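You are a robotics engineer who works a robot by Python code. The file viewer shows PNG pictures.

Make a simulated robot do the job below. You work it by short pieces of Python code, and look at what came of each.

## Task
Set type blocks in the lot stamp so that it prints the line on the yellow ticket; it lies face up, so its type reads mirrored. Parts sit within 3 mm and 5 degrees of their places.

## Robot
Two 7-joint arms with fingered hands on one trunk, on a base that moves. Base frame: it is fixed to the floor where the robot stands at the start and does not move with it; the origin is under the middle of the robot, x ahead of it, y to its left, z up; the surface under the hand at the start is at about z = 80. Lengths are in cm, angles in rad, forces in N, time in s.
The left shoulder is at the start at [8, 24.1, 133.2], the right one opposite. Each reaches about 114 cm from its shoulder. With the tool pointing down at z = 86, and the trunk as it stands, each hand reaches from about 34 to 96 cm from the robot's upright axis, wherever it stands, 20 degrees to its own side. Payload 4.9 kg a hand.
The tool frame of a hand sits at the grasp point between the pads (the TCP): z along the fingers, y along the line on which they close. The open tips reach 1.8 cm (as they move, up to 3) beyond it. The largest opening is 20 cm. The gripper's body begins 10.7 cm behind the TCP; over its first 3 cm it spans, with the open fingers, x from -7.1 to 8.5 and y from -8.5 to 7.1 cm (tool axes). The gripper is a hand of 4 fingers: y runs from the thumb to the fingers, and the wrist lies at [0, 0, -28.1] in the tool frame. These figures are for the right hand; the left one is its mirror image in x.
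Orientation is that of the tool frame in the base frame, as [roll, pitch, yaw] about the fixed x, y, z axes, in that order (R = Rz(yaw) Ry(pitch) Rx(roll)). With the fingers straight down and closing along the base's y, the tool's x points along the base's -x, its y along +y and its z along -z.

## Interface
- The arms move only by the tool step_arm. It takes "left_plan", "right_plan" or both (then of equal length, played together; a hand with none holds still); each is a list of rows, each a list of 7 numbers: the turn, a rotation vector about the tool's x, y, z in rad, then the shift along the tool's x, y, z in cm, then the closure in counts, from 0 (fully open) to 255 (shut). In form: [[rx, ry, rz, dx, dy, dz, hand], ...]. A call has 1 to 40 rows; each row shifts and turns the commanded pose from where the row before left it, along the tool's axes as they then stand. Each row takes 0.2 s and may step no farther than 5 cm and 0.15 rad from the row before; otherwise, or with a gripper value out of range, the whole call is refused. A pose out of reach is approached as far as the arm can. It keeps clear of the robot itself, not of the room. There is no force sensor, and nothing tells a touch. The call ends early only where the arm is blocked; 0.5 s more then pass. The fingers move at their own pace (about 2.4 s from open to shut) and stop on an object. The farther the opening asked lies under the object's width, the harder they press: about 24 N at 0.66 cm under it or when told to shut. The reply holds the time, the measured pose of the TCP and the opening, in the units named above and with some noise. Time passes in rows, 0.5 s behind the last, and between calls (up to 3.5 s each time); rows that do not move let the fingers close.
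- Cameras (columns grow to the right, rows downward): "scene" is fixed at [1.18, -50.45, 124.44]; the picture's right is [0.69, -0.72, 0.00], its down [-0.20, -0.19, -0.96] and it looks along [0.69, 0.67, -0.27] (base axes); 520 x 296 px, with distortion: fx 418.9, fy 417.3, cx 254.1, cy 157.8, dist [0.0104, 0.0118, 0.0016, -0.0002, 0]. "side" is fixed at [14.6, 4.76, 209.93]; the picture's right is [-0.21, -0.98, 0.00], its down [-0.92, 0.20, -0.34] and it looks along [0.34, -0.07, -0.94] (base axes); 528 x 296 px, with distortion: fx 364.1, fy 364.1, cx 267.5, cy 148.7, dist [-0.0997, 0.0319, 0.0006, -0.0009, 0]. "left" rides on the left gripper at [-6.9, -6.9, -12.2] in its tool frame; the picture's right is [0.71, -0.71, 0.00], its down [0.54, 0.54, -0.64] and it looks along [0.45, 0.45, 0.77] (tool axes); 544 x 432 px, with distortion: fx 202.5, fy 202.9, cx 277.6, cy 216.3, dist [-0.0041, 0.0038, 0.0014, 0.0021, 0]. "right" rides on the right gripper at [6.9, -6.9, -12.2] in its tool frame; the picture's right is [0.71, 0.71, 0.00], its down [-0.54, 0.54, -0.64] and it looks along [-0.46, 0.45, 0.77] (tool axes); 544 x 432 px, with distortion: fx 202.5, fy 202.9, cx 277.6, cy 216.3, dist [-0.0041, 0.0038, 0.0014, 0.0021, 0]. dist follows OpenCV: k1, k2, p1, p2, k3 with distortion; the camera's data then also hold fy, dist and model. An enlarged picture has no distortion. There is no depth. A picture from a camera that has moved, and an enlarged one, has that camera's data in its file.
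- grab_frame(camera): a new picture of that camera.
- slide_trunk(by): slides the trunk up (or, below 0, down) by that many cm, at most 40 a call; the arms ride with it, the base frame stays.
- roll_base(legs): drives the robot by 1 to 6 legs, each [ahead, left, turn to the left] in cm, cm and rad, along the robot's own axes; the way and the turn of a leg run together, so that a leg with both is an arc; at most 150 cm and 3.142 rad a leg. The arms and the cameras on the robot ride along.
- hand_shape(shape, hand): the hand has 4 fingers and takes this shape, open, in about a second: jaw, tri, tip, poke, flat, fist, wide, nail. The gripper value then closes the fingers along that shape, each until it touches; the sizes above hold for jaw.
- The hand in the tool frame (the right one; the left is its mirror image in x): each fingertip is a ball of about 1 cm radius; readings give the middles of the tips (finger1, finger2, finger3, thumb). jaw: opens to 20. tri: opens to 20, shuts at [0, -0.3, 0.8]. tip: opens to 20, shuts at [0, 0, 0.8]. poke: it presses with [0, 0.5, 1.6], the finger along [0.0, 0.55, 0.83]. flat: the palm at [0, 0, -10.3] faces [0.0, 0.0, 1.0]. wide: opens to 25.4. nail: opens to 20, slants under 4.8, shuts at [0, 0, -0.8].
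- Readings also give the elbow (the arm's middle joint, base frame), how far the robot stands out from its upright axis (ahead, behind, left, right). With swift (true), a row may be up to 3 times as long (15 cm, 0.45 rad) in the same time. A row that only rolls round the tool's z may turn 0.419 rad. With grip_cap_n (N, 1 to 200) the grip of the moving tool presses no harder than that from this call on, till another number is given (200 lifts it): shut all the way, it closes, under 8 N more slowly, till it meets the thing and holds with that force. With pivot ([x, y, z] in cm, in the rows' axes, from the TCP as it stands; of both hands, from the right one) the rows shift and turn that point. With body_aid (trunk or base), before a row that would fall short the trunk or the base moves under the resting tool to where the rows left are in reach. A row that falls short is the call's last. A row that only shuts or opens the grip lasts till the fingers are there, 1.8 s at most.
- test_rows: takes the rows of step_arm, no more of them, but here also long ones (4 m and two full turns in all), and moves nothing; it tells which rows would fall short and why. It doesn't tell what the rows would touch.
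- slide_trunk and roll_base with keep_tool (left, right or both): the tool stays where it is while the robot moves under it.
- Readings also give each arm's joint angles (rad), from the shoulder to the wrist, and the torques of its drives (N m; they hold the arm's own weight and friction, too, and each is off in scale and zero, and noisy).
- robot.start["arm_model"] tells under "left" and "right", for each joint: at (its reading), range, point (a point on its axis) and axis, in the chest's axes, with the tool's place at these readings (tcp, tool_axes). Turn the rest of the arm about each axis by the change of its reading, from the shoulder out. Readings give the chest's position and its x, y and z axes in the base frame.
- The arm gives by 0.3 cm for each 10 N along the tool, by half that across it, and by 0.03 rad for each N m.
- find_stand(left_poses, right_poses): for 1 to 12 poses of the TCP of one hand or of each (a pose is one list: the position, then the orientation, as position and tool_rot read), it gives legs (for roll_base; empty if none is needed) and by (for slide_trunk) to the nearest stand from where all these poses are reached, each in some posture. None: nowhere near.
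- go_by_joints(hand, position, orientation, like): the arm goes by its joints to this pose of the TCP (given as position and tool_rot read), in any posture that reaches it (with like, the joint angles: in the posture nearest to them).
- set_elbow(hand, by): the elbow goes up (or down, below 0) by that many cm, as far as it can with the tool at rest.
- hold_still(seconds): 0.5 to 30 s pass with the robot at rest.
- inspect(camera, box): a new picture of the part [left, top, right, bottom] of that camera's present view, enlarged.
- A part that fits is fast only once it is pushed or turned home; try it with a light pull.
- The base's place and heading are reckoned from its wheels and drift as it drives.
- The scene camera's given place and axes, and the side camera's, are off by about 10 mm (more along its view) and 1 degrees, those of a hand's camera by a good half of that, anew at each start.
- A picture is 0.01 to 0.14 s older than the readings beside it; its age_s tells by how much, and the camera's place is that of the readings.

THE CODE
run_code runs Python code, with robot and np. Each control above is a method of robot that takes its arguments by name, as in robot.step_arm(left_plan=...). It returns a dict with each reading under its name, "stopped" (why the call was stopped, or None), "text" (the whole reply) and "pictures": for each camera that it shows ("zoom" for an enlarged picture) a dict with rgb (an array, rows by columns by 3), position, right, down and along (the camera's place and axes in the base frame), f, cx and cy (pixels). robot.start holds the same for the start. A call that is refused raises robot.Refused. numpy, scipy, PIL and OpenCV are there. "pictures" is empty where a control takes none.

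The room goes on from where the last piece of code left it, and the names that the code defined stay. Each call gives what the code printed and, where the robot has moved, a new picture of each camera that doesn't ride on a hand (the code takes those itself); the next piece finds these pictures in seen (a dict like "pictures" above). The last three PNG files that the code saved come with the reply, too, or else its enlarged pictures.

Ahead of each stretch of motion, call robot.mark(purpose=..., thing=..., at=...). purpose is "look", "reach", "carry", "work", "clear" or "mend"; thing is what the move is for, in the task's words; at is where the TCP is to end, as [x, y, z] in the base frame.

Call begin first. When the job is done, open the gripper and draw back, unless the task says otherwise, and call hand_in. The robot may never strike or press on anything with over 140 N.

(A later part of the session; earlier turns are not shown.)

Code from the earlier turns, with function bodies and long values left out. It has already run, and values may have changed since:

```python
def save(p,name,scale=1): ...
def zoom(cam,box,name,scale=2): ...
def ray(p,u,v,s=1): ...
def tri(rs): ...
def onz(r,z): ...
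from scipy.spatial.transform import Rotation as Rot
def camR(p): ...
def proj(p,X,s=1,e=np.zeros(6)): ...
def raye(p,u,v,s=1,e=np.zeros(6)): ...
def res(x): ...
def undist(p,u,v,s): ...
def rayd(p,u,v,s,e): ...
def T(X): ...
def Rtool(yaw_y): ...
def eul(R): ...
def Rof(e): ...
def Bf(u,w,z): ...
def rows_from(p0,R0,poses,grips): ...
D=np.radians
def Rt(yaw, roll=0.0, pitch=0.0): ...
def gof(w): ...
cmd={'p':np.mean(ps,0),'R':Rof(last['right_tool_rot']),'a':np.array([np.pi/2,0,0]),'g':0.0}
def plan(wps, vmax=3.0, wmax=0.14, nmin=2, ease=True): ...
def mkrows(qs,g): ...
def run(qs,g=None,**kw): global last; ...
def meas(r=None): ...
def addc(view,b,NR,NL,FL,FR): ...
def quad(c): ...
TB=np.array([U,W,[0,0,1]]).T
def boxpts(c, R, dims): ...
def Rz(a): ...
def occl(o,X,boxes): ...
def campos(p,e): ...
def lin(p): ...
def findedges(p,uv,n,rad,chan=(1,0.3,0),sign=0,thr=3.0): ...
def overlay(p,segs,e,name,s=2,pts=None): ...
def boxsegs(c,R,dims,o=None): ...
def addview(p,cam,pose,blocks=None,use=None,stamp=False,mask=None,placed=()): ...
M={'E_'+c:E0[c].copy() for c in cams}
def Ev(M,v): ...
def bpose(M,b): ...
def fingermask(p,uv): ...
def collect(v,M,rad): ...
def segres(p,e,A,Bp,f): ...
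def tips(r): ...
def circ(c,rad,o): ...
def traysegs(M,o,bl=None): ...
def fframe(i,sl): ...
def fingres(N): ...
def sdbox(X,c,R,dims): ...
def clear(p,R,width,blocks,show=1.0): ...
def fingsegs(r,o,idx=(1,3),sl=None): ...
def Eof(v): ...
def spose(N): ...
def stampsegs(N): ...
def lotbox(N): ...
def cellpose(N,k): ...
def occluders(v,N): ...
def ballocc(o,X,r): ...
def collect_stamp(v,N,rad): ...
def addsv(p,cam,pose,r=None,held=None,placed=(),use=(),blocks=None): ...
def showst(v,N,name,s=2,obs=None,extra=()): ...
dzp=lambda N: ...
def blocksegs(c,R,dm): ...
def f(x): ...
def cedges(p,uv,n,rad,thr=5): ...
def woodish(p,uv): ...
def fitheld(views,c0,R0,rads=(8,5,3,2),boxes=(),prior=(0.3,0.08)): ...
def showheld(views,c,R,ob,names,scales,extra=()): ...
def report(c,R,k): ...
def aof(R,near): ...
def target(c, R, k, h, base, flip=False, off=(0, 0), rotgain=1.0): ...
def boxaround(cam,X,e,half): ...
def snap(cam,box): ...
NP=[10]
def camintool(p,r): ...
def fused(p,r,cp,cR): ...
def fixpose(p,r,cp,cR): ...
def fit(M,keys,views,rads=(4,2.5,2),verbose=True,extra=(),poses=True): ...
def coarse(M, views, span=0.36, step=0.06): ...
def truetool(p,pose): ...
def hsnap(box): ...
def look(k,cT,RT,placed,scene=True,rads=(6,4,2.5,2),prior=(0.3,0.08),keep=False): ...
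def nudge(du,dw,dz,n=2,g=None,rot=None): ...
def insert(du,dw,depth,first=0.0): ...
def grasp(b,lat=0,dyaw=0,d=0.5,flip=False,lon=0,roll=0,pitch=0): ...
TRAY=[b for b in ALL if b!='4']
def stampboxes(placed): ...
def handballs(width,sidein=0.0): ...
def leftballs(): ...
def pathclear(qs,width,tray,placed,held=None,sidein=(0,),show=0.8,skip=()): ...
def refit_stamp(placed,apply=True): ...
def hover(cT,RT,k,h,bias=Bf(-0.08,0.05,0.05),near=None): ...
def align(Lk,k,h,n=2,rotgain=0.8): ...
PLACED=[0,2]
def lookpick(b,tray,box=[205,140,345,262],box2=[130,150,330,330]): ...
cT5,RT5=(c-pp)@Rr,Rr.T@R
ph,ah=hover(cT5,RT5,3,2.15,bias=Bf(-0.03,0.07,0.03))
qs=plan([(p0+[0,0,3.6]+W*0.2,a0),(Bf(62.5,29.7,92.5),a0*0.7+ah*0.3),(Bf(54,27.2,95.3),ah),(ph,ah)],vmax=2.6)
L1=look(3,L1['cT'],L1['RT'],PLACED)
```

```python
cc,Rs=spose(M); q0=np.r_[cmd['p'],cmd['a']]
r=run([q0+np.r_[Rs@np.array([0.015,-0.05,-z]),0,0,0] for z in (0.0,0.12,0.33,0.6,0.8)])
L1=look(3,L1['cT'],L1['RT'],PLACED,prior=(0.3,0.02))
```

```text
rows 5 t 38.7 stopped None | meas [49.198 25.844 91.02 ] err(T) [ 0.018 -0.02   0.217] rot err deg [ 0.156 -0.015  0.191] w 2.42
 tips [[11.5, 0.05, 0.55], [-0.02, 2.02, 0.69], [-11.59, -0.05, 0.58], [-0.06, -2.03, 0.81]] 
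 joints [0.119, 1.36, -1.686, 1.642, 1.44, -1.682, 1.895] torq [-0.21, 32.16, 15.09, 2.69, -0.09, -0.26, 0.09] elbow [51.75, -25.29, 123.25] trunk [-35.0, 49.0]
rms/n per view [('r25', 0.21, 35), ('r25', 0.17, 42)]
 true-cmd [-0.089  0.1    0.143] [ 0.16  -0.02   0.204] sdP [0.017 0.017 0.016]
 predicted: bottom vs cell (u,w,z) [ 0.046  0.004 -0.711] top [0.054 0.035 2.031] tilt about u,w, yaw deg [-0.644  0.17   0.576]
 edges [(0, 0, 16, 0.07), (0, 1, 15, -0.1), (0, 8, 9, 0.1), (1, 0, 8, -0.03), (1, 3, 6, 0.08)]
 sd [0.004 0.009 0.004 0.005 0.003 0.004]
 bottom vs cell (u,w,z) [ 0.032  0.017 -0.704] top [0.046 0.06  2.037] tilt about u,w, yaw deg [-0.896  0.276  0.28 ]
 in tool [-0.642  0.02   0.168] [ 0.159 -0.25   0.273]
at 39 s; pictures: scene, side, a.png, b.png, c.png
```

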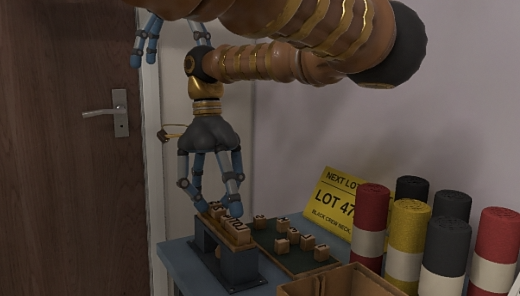

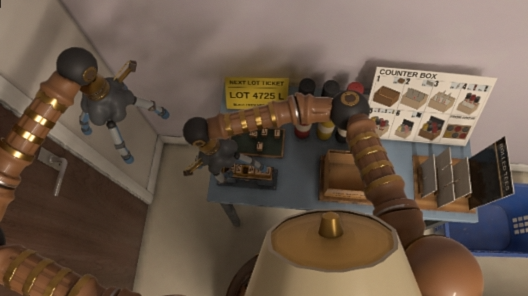

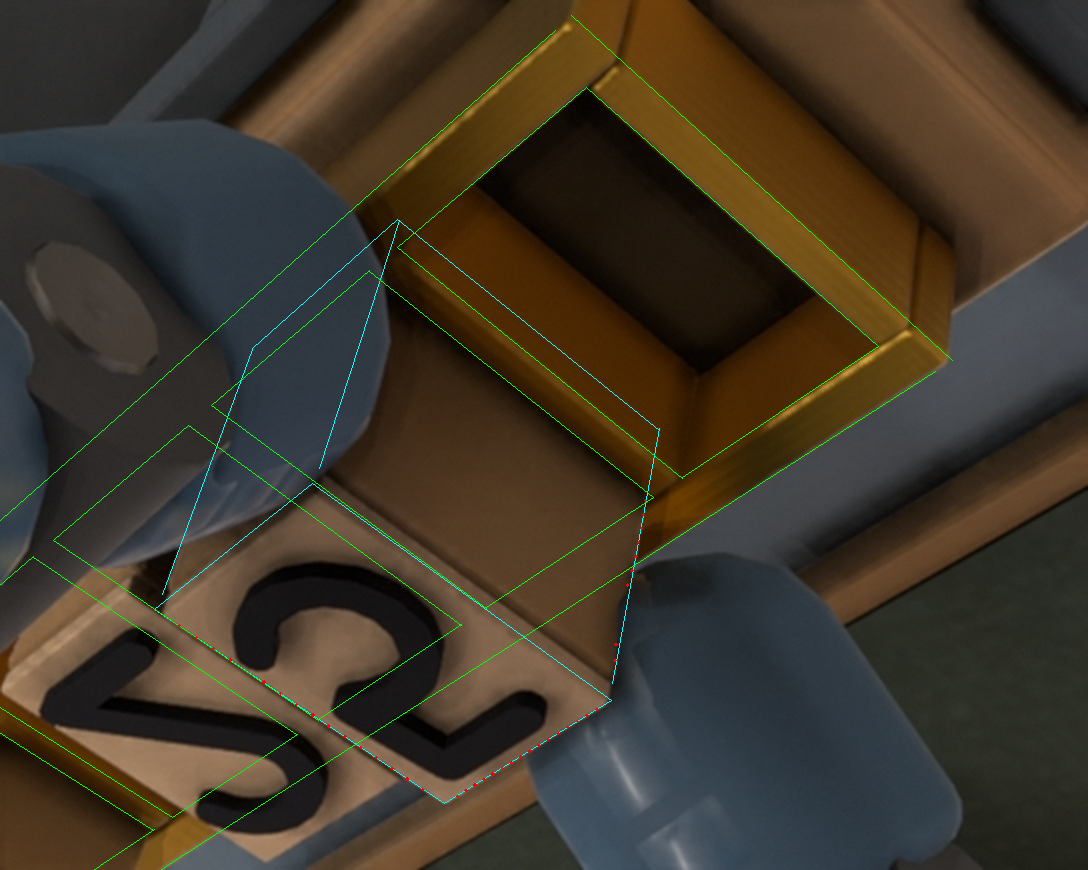

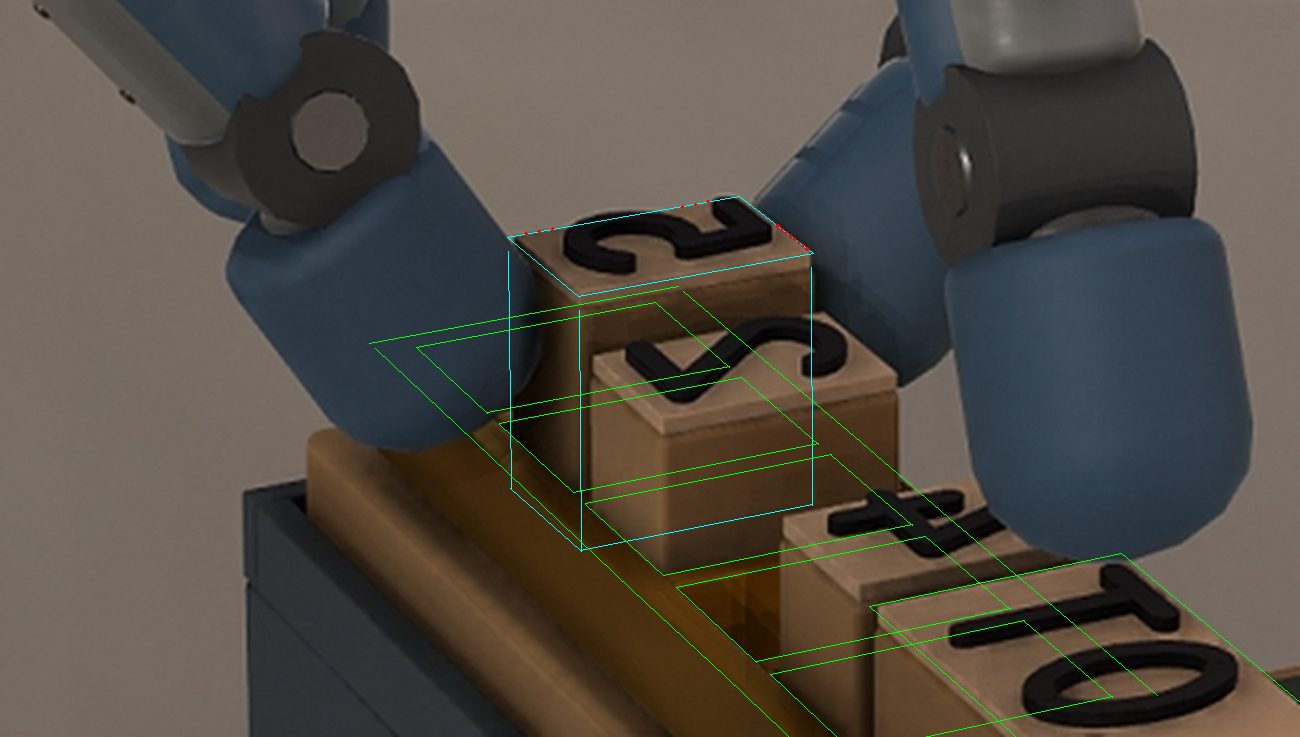

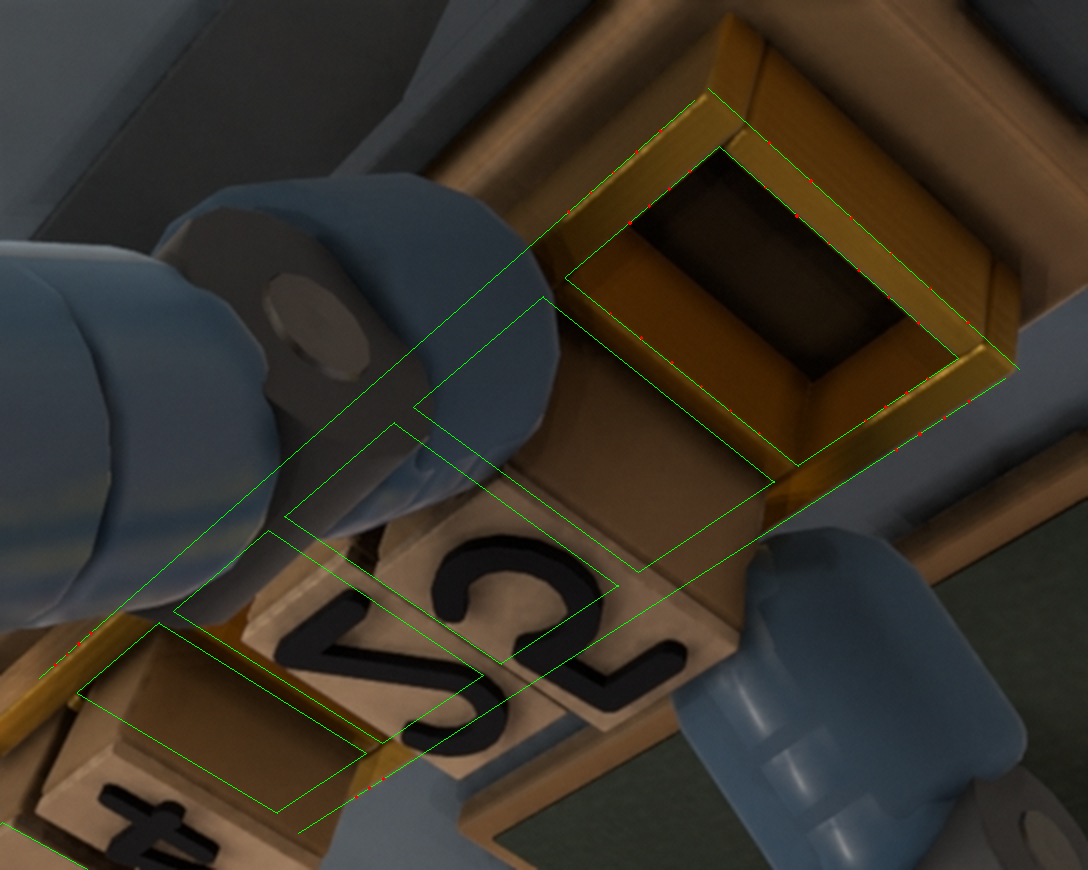

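```python
robot.mark(purpose='clear',thing='type block 5',at=(cmd['p']+[0,0,3.2]).tolist())
r=run([np.r_[cmd['p'],cmd['a']]],gof(3.1)); PLACED=[0,2,3]
save(snap('scene',[190,195,262,240]),'a.png',2.5)
best=[]
c,R=bpose(M,'L')
for lat in np.arange(-0.1,0.65,0.1):
  for dy in range(-2,13,2):
    p,a=grasp('L',lat,D(dy),d=0.42,roll=D(9.5),lon=-0.27); Rr=Rt(*a); hb=handballs(3.1); Xw=p+hb['finger'][0]@Rr.T
    cl={o:round(float(sdbox(Xw,*bpose(M,o),M['dims']).min()-1.28),2) for o in ('7','3','L')}
    hb=handballs(2.45); lt=[round(float(((p+Rr@hb[n][0][0]-c)@R)[1]),2) for n in ('thumb','finger')]
    best.append((min(cl['7'],cl['3']),round(float(lat),2),dy,cl,lt))
for b_ in sorted([x for x in best if max(map(abs,x[4]))<0.7],key=lambda x:-x[0])[:12]: print(b_)
```

```text
rows 1 t 40.0 stopped None | meas [49.141 25.826 90.85 ] err(T) [-0.039 -0.037  0.047] rot err deg [ 0.042 -0.015  0.191] w 3.09
 tips [[13.41, -0.02, -0.4], [-0.05, 2.36, 0.79], [-13.51, 0.01, -0.4], [-0.04, -2.5, 0.77]] 
 joints [0.119, 1.358, -1.686, 1.642, 1.438, -1.681, 1.895] torq [-0.73, 31.86, 15.51, 3.6, 0.22, -0.29, -0.03] elbow [51.96, -25.22, 123.56] trunk [-35.0, 49.0]
(0.01, 0.0, 12, {'7': 0.01, '3': 0.07, 'L': 0.05}, [-0.54, 0.55])
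(-0.0, 0.2, 10, {'7': 0.03, '3': -0.0, 'L': 0.07}, [-0.25, 0.66])
(0.0, 0.3, 8, {'7': 0.0, '3': 0.02, 'L': 0.08}, [-0.06, 0.67])
(-0.02, 0.1, 10, {'7': -0.02, '3': 0.09, 'L': 0.07}, [-0.35, 0.56])
(-0.02, 0.1, 12, {'7': 0.07, '3': -0.02, 'L': 0.05}, [-0.44, 0.65])
(-0.03, 0.4, 6, {'7': -0.03, '3': 0.04, 'L': 0.1}, [0.13, 0.68])
(-0.04, -0.1, 12, {'7': -0.04, '3': 0.17, 'L': 0.05}, [-0.64, 0.45])
(-0.05, 0.2, 8, {'7': -0.05, '3': 0.11, 'L': 0.08}, [-0.16, 0.57])
(-0.05, 0.5, 4, {'7': -0.05, '3': 0.06, 'L': 0.11}, [0.32, 0.69])
(-0.08, 0.0, 10, {'7': -0.08, '3': 0.19, 'L': 0.07}, [-0.45, 0.46])
(-0.08, 0.3, 6, {'7': -0.08, '3': 0.13, 'L': 0.1}, [0.03, 0.58])
(-0.08, 0.6, 2, {'7': -0.08, '3': 0.08, 'L': 0.11}, [0.51, 0.69])
at 40 s; pictures: scene, side, a.png
```

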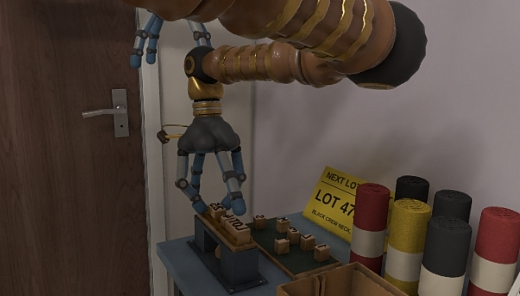

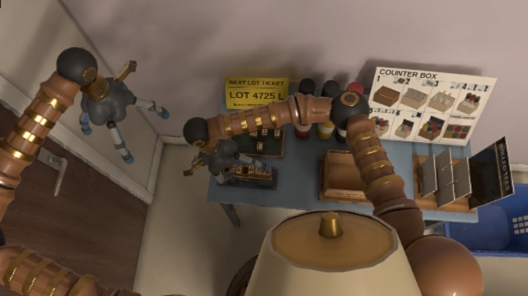

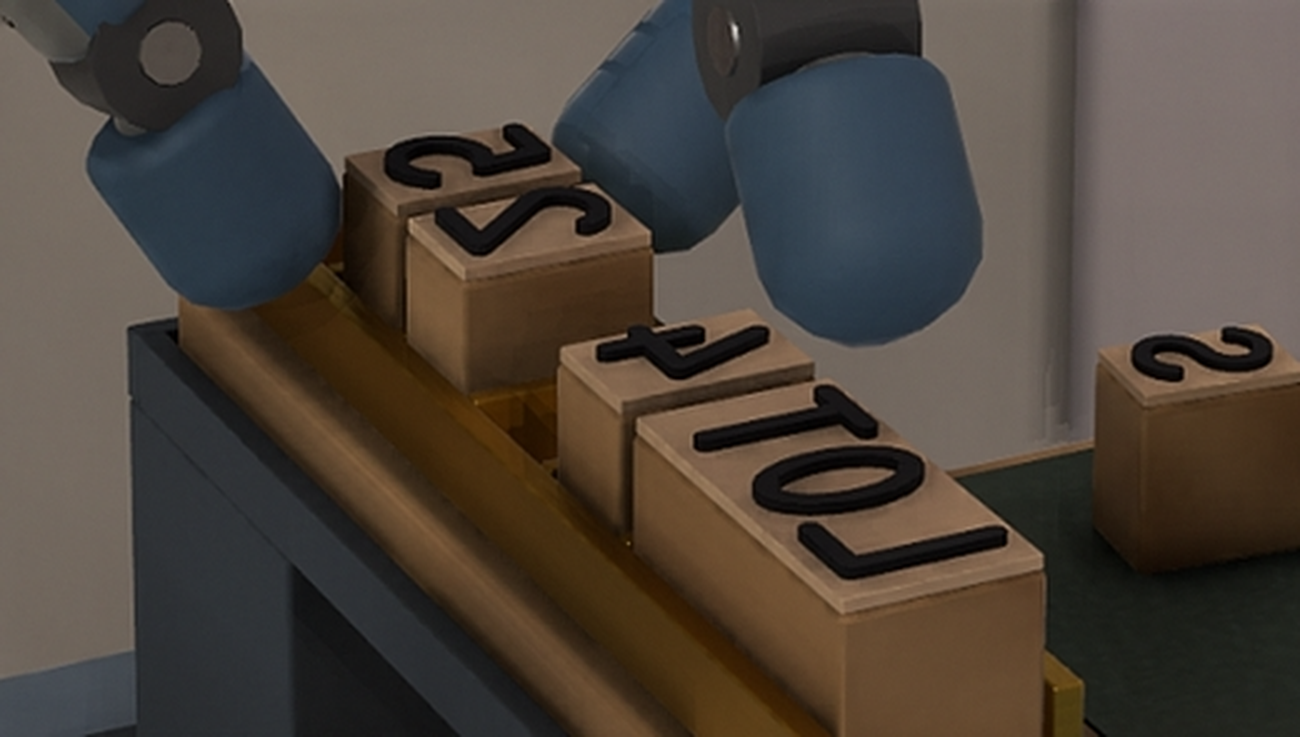

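```python
GL=dict(lat=0.3,dyaw=D(8),d=0.42,roll=D(9.5),pitch=D(-3),lon=-0.25)
pg,ag=grasp('L',**GL); print(T(pg),np.degrees(ag),clear(pg,Rt(*ag),3.1,TRAY))
ph=pg+[0,0,2.3]-Bf(-0.02,0,0.0)
p0=cmd['p'].copy();a0=cmd['a'].copy()
qs=plan([(p0+[0,0,3.2],a0),(Bf(53.5,23.0,95.5),(a0*0.65+ag*0.35)),(Bf(59.3,18.2,92.0),a0*0.1+ag*0.9),(ph+[0,0,2.2],ag),(ph,ag)],vmax=2.4,wmax=0.09)
for q in qs: print(T(q[:3]),np.degrees(q[3:]).round(1))
pathclear(qs,3.1,TRAY,PLACED,sidein=(0,0.3),show=1.2); print(robot.test_rows(right_plan=mkrows(qs,cmd['g'])[0])['text'])
```

```text
[60.373 17.15  83.888] [-12.798   9.5    -3.   ] finger-L:0.10 finger-7:0.11 finger-3:0.09 thumb-L:0.60
[49.18  25.864 91.558] [-19.5 -13.1   1.2]
[49.18  25.864 93.391] [-19.5 -13.1   1.2]
[50.378 25.101 94.909] [-18.9 -11.    0.8]
[52.317 23.828 95.391] [-17.8  -7.4   0.2]
[54.234 22.445 95.431] [-16.7  -3.7  -0.5]
[56.02  21.021 94.809] [-15.6   0.1  -1.2]
[57.651 19.655 93.765] [-14.5   3.6  -1.9]
[59.069 18.411 92.336] [-13.6   6.8  -2.5]
[60.028 17.506 90.38 ] [-13.    8.8  -2.9]
[60.393 17.15  88.086] [-12.8   9.5  -3. ]
[60.393 17.15  86.663] [-12.8   9.5  -3. ]
[60.393 17.15  86.188] [-12.8   9.5  -3. ]
clear: {'finger-frame': (0.64, 1), 'finger-c2': (1.13, 1), 'finger-c3': (0.49, 1), 'thumb-frame': (0.58, 1), 'thumb-c2': (1.13, 1), 'thumb-c3': (0.24, 1), 'finger-L': (1.18, 12)}
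every row is in reach
right fingertips at the last pose, as now bent (base frame): [[65.7, 11.3, 88.8], [65.2, -1.9, 85.6], [59.8, -14.5, 84.4], [60.4, -0.8, 85.3]]
at 40 s; pictures: scene, side
```

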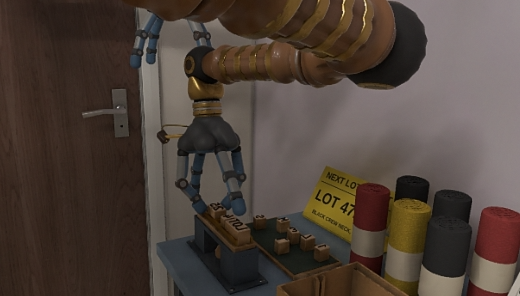

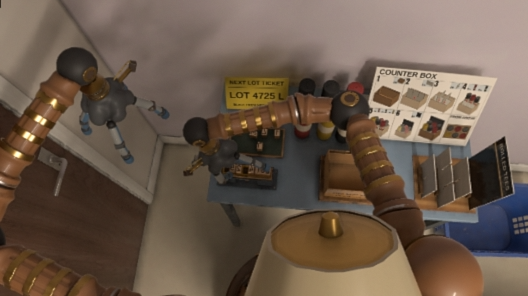

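```python
robot.mark(purpose='reach',thing='type block L',at=pg.tolist())
r=run(qs)
G=lookpick('L',TRAY,box=[215,120,355,245],box2=[290,80,480,280])
```

```text
rows 12 t 42.7 stopped None | meas [60.536 17.148 86.31 ] err(T) [ 0.144 -0.002  0.122] rot err deg [-0.17  -0.117  0.244] w 3.13
 tips [[14.63, 0.01, -1.22], [-0.08, 2.45, 0.76], [-14.27, 0.04, -1.11], [-0.04, -2.5, 0.77]] 
 joints [0.593, 1.262, -1.754, 1.859, 1.169, -1.323, 1.548] torq [-0.41, 27.42, 14.1, 5.2, -0.18, 0.43, -0.07] elbow [45.38, -44.36, 118.54] trunk [-35.0, 49.0]
rms/n per view [('r26', 0.24, 113), ('r26', 0.29, 161)]
rms/n per view [('r26', 0.22, 112), ('r26', 0.24, 161)]
 moved: {}
 true-cmd [ 0.169 -0.024  0.223]
 block in tool [-0.626 -0.091  2.725] clear 
 balls in block frame [array([-2.65, -0.06,  1.94]), array([2.54, 0.63, 2.22])]
at 43 s; pictures: scene, side, a.png, c.png, b.png
```

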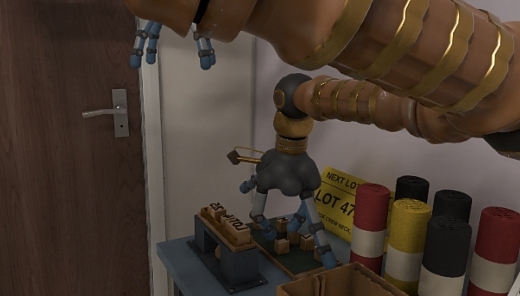

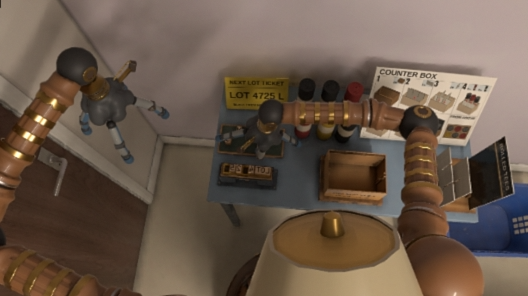

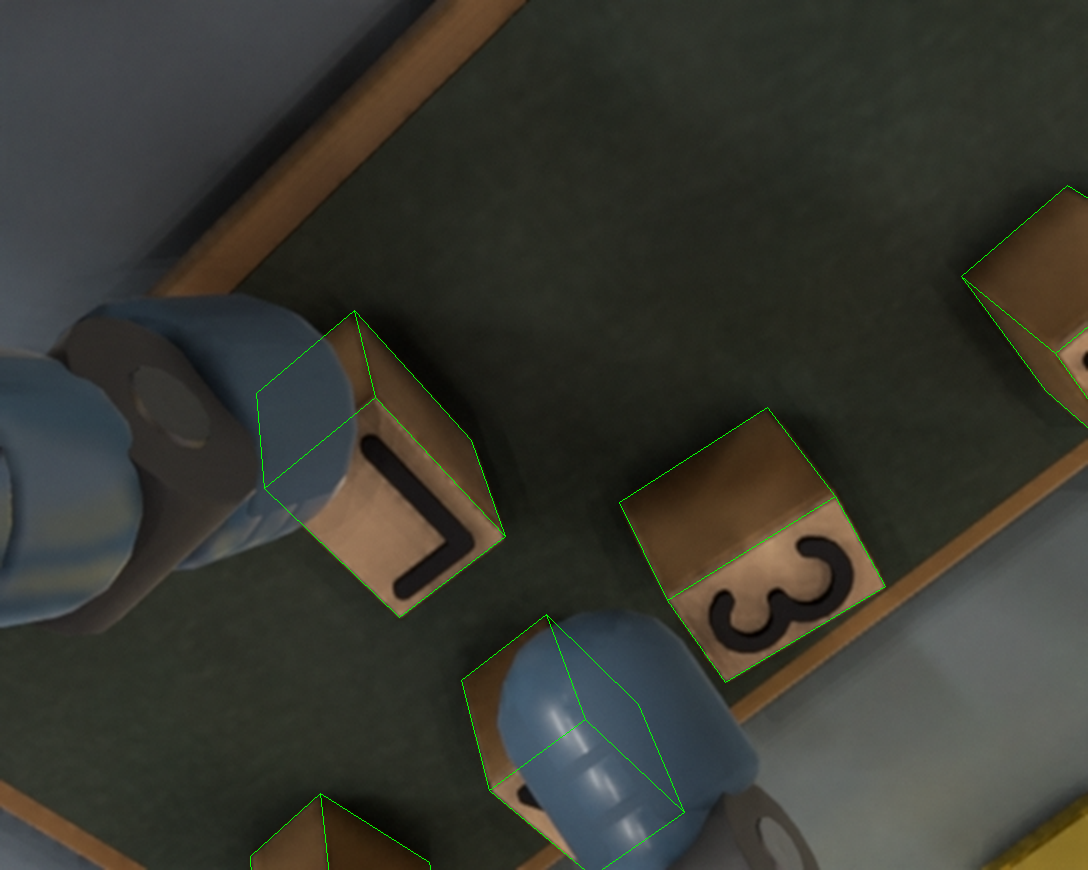

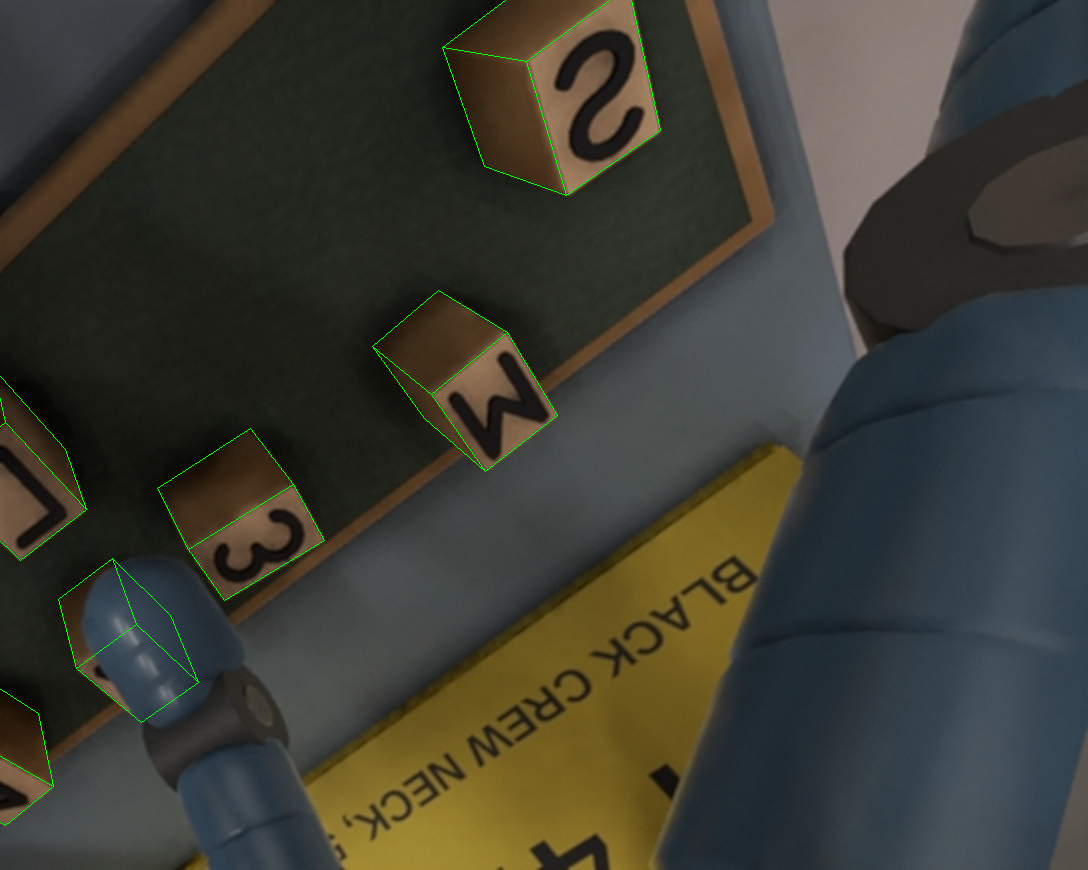

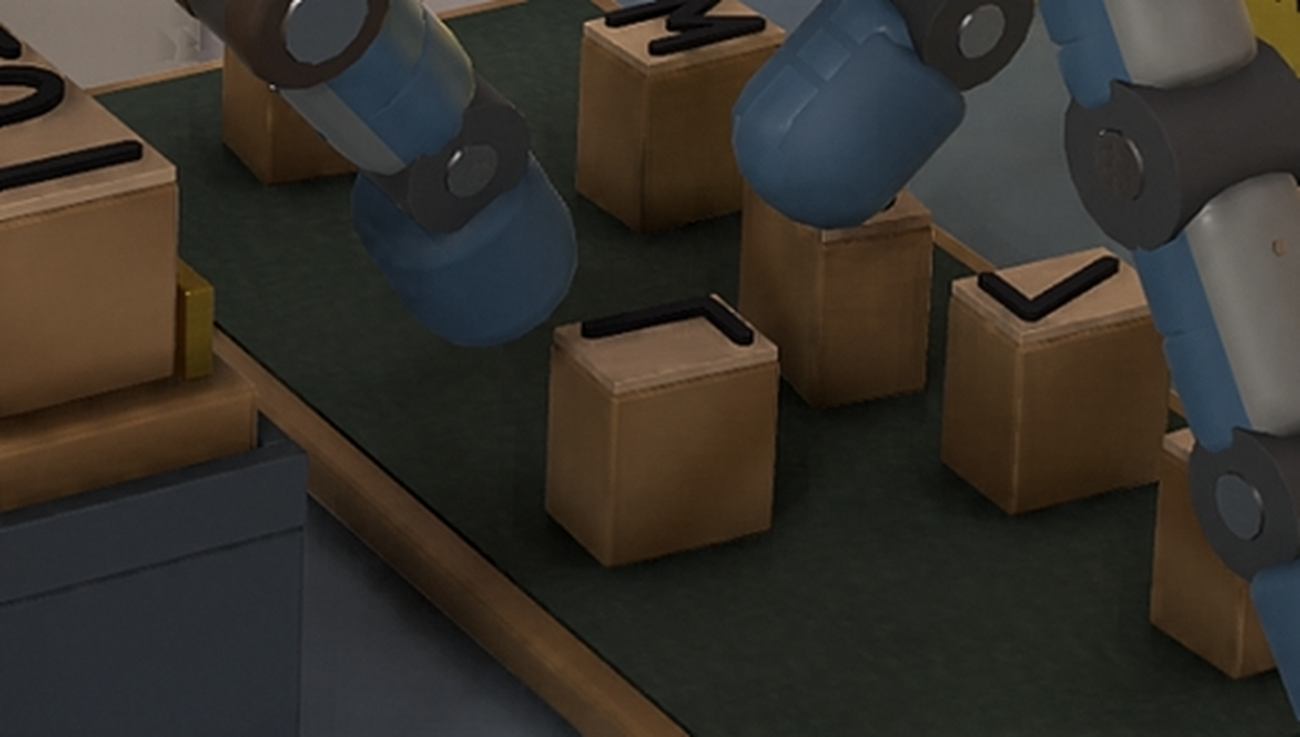

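```python
pt=pg-Bf(0.14,-0.03,0.1); a=cmd['a']
qs=[np.r_[pt+[0,0,z],a] for z in (1.8,1.0,0.45,0.12,0)]
r=run(qs)
G=lookpick('L',TRAY,box=[215,135,355,260],box2=[290,100,480,300])
```

```text
rows 5 t 44.0 stopped None | meas [60.085 17.354 83.98 ] err(T) [-0.147  0.174  0.192] rot err deg [-0.17  -0.117  0.244] w 3.13
 tips [[14.63, 0.01, -1.22], [-0.08, 2.45, 0.76], [-14.27, 0.04, -1.11], [-0.04, -2.5, 0.77]] 
 joints [0.588, 1.244, -1.785, 1.841, 1.141, -1.293, 1.552] torq [-0.41, 29.17, 14.98, 5.91, -0.22, 0.27, 0.0] elbow [45.31, -43.94, 117.95] trunk [-35.0, 49.0]
rms/n per view [('r27', 0.75, 64), ('r27', 0.5, 128)]
rms/n per view [('r27', 0.46, 75), ('r27', 0.42, 133)]
 moved: {'L': [-0.19, -0.0, 0.06], '3': [0.05, -0.0, -0.01]}
 true-cmd [-0.083  0.089  0.083]
 block in tool [-0.374  0.256  0.208] clear finger-L:-0.11 finger-7:0.30 finger-3:0.09 thumb-L:0.85
 balls in block frame [array([-2.87,  0.27, -0.6 ]), array([ 2.35,  0.6 , -0.31])]
at 44 s; pictures: scene, side, a.png, c.png, b.png
```

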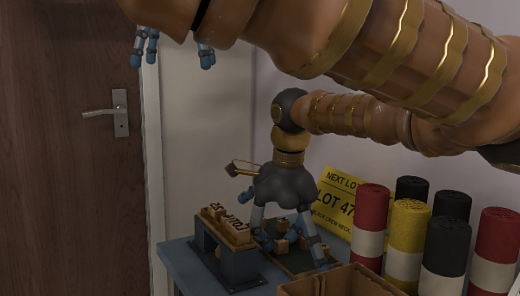

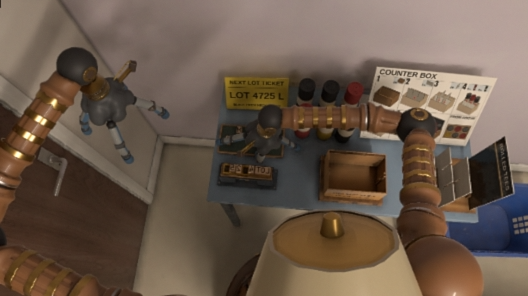

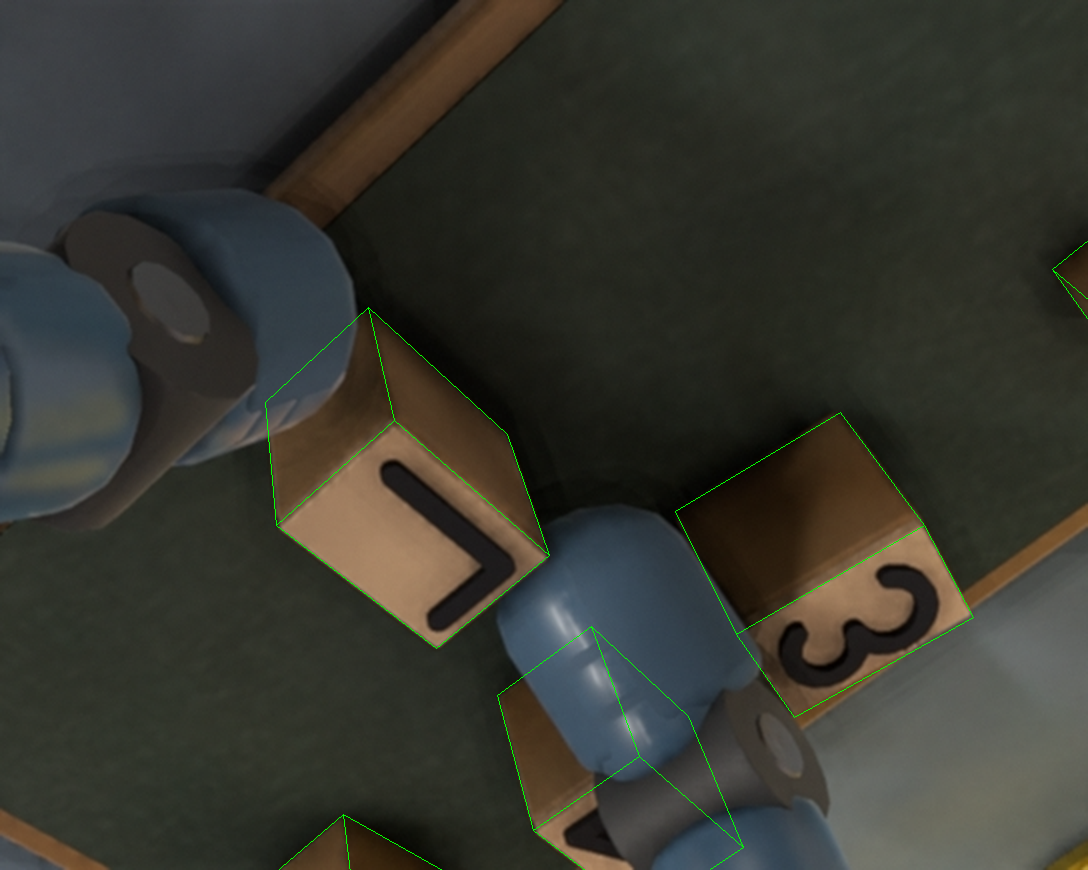

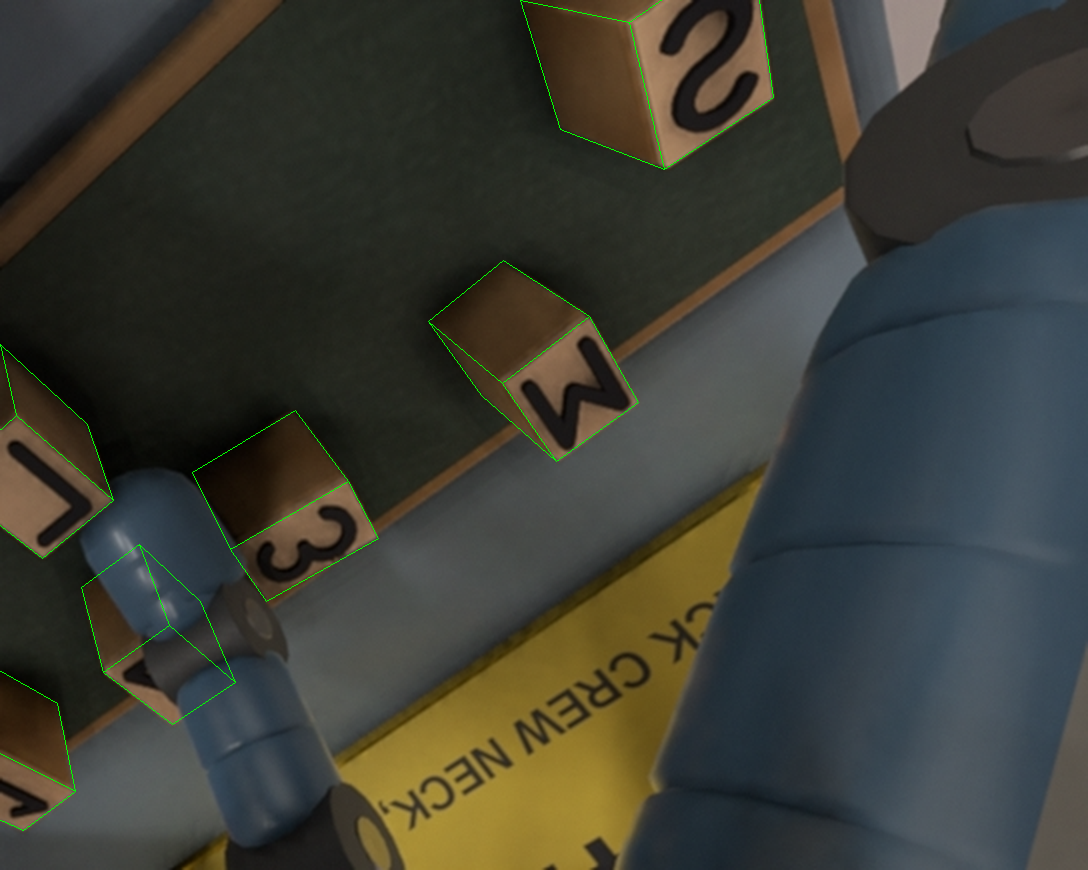

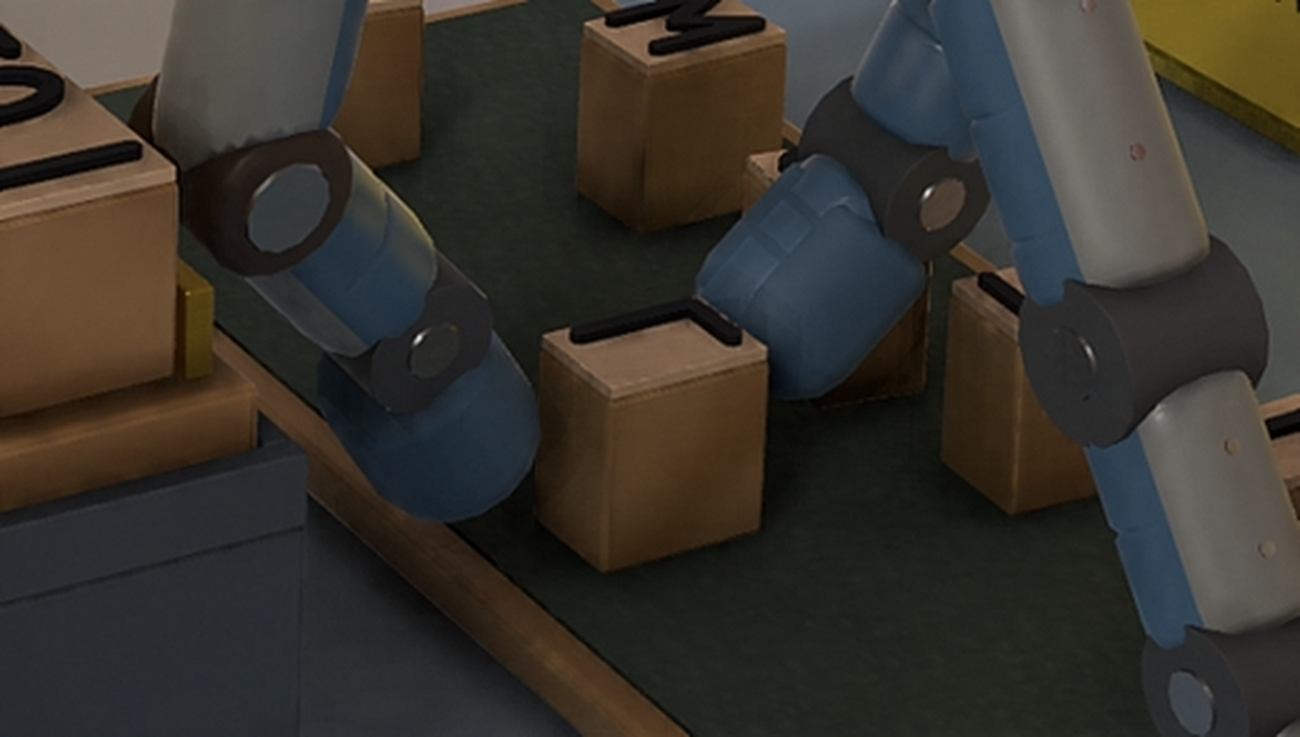

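```python
M['bL']=G['N']['bL']
p1=cmd['p']+Bf(0.0,-0.14,-0.08); a1=cmd['a']+[0,0,D(1.5)]
r=run([np.r_[p1,a1]]*3,[gof(3.1),gof(2.15),gof(2.15)])
def heldnow(G,tray,flipR=False):
    NP[0]+=1; pose=f'r{NP[0]}'; h=hsnap([228,150,320,240]); hb=hsnap([290,100,480,300])
    vs=[dict(p=hb,cam='right',pose=pose,blocks=list(tray),use=None,stamp=False,mask=None,placed=[])]
    M['P_'+pose]=np.zeros(6); fit(M,[],vs,rads=(6,3)); pp,Rr=truetool(h,pose); e=M['E_right']+M['P_'+pose]
    c0=pp+Rr@np.array([G['cT'][0],0.08,G['cT'][2]-0.08]); hv=[(h,e),(snap('scene',boxaround('scene',c0-[0,0,1.5],M['E_scene'],(31,18))),M['E_scene'])]
    c,R,ob=fitheld(hv,c0,Rr@G['RT'],rads=(14,10,6,3,2),prior=(0.3,0.15)); showheld(hv,c,R,ob,['a.png','b.png'],[2,2.5])
    print(' in tool',(c-pp)@Rr,'block rot',np.degrees(Rot.from_matrix(TB.T@R).as_rotvec()),T(c)); return (c-pp)@Rr,Rr.T@R
TRAY.remove('L'); G['cT'][0]+=0.14
cTL,RTL=heldnow(G,TRAY)
```

```text
rows 3 t 45.6 stopped None | meas [60.195 17.136 83.82 ] err(T) [-0.038  0.096  0.112] rot err deg [-0.114  0.072 -0.144] w 2.76
 tips [[12.8, 0.03, -0.01], [0.01, 1.99, 0.61], [-12.96, 0.06, -0.21], [0.01, -2.04, 0.56]] 
 joints [0.59, 1.241, -1.78, 1.824, 1.173, -1.292, 1.517] torq [-0.75, 28.54, 14.74, 5.0, -0.13, 0.38, 0.04] elbow [45.05, -43.99, 117.84] trunk [-35.0, 49.0]
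rms/n per view [('r28', 0.37, 121)]
 edges [(0, 0, 16, 0.36), (0, 1, 16, 0.11), (0, 7, 14, -0.12), (0, 8, 13, -0.18), (0, 10, 3, -0.36), (1, 0, 5, -0.73), (1, 5, 16, 0.07), (1, 6, 13, 0.31), (1, 9, 16, -0.29)]
 sd [0.004 0.003 0.003 0.002 0.003 0.002]
 in tool [-0.25   0.062 -0.015] block rot [ 2.373 -0.635  2.837] [60.288 16.883 83.725]
at 46 s; pictures: scene, side, a.png, b.png
```

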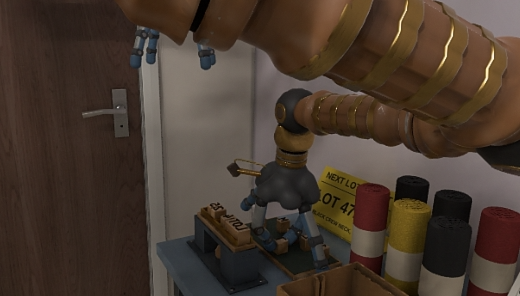

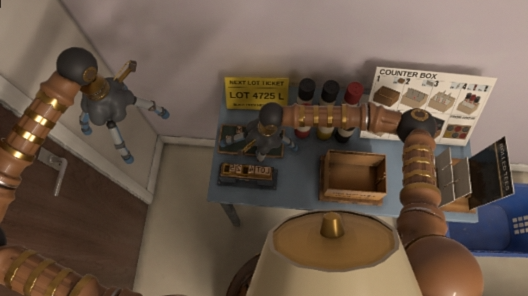

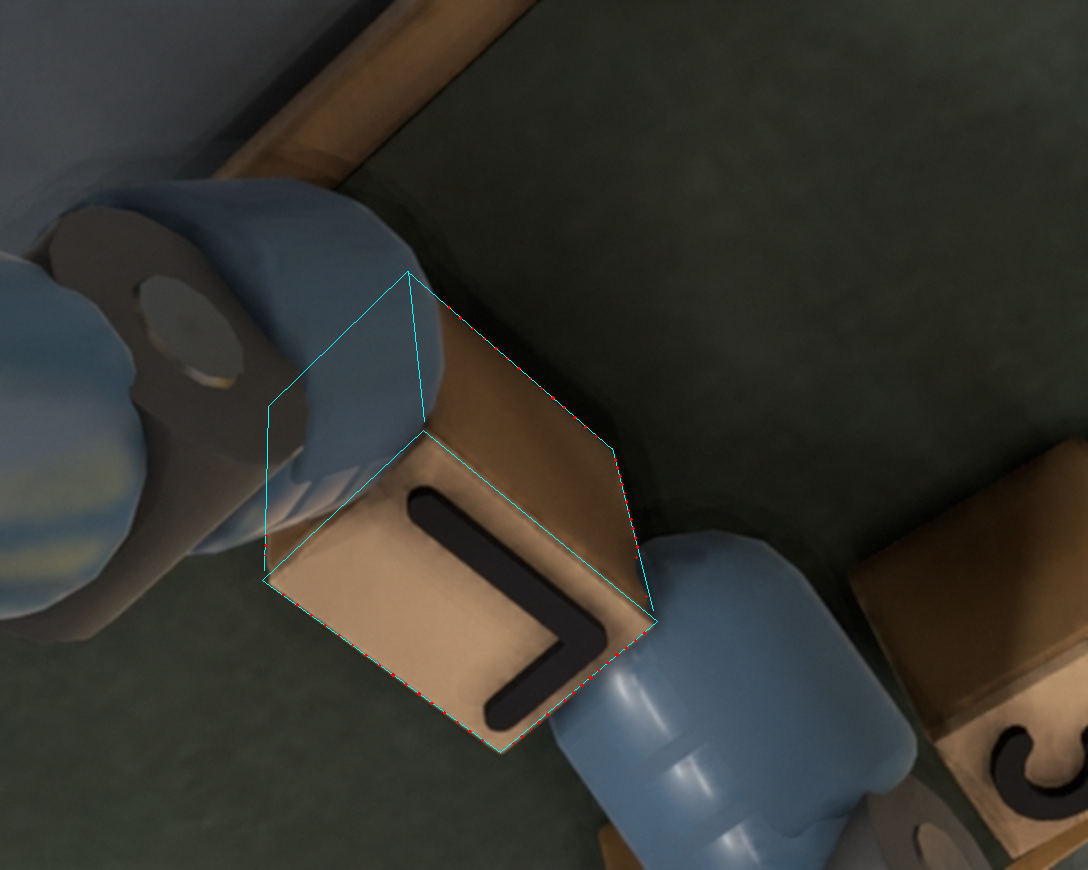

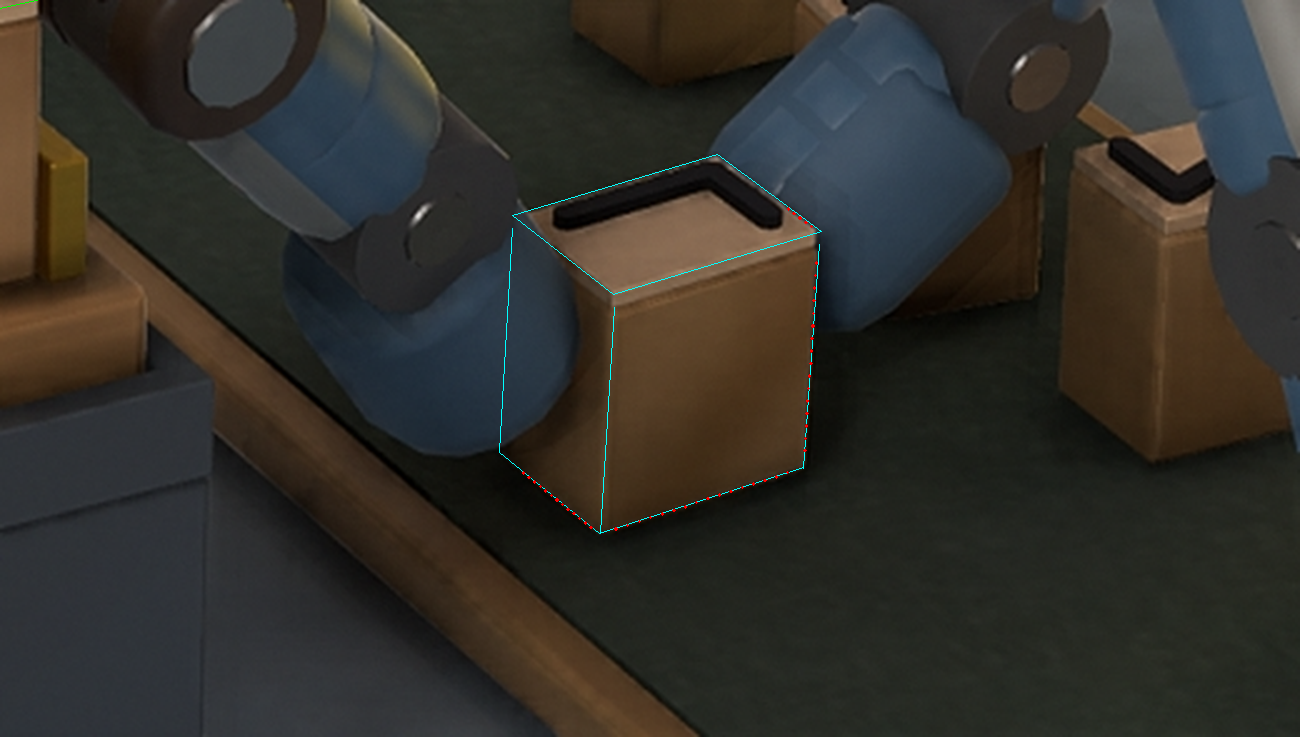

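```python
refit_stamp(PLACED)
RTLf=RTL@Rz(np.pi)
ph,ah=hover(cTL,RTLf,4,2.2,bias=Bf(-0.08,0.06,0.03),near=np.array([D(165),D(7),0])); print(T(ph),np.degrees(ah))
p0=cmd['p'].copy();a0=cmd['a'].copy()
mix=lambda t:a0+(ah-a0)*t
qs=plan([(p0+[0,0,3.4],a0),(Bf(59.2,18.8,92.5),mix(0.03)),(Bf(57,21.3,96.0),mix(0.17)),(Bf(53,24.6,96.6),mix(0.55)),(Bf(49.7,26.8,95.4),mix(0.9)),(ph,ah)],vmax=2.6,wmax=0.145)
for q in qs: print(T(q[:3]),np.degrees(q[3:]).round(1))
pathclear(qs,2.4,TRAY,PLACED,held=(cTL,RTL),sidein=(0.5,1),show=1.6); print(robot.test_rows(right_plan=mkrows(qs,cmd['g'])[0])['text'])
print(max(np.linalg.norm(x[:3]) for x in mkrows(qs,0)[0]))
```

```text
rms/n per view [('c', 0.18, 41), ('s', 0.47, 108)]
 stamp moved [-0.002 -0.004 -0.001  0.   ] [0.007 0.007 0.001 0.003]
[49.197 27.124 93.818] [163.962   7.213  -0.841]
[60.233 17.04  84.515] [-12.8   9.5  -1.5]
[60.233 17.04  86.473] [-12.8   9.5  -1.5]
[60.071 17.333 88.97 ] [-12.1   9.5  -1.5]
[59.568 18.209 91.29 ] [-9.6  9.5 -1.5]
[58.829 19.306 93.44 ] [-4.4  9.4 -1.5]
[58.075 20.19  94.863] [ 3.7  9.3 -1.4]
[57.415 20.888 95.721] [11.8  9.2 -1.4]
[56.812 21.48  96.049] [19.9  9.1 -1.4]
[56.257 21.998 96.188] [28.   9.  -1.3]
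[55.737 22.461 96.304] [36.   8.9 -1.3]
[55.247 22.878 96.399] [44.1  8.8 -1.3]
[54.779 23.258 96.475] [52.2  8.7 -1.3]
[54.326 23.612 96.532] [60.3  8.6 -1.2]
[53.881 23.949 96.571] [68.4  8.4 -1.2]
[53.438 24.277 96.593] [76.5  8.3 -1.2]
[52.989 24.608 96.6  ] [84.6  8.2 -1.1]
[52.523 24.943 96.576] [92.7  8.1 -1.1]
[52.043 25.275 96.507] [100.8   8.   -1.1]
[51.562 25.597 96.397] [108.9   7.9  -1. ]
[51.094 25.904 96.246] [117.    7.8  -1. ]
[50.65  26.191 96.057] [125.1   7.7  -1. ]
[50.244 26.451 95.833] [133.2   7.6  -1. ]
[49.888 26.678 95.575] [141.3   7.5  -0.9]
[49.595 26.868 95.242] [149.4   7.4  -0.9]
[49.357 27.022 94.518] [157.5   7.3  -0.9]
[49.235 27.1   93.991] [162.3   7.2  -0.8]
[49.197 27.124 93.818] [164.    7.2  -0.8]
clear: {'finger-7': (0.35, 1), 'finger-3': (0.4, 1), 'finger-tray': (1.18, 1), 'thumb-frame': (1.18, 1), 'thumb-cradle': (0.53, 1), 'thumb-tray': (1.05, 1), 'side-x-table': (0.45, 1), 'block-tray': (0.28, 1), 'block-table': (1.1, 1), 'side+x-S': (1.37, 1), 'side-x-tray': (1.21, 1), 'block-c3': (0.5, 27), 'finger-c3': (1.56, 27)}
every row is in reach
right fingertips at the last pose, as now bent (base frame): [[51.5, -1.0, 95.4], [53.1, 11.8, 93.2], [58.6, 23.8, 92.4], [56.9, 10.7, 93.2]]
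0.14139922819476256
at 46 s; pictures: scene, side, c.png
```

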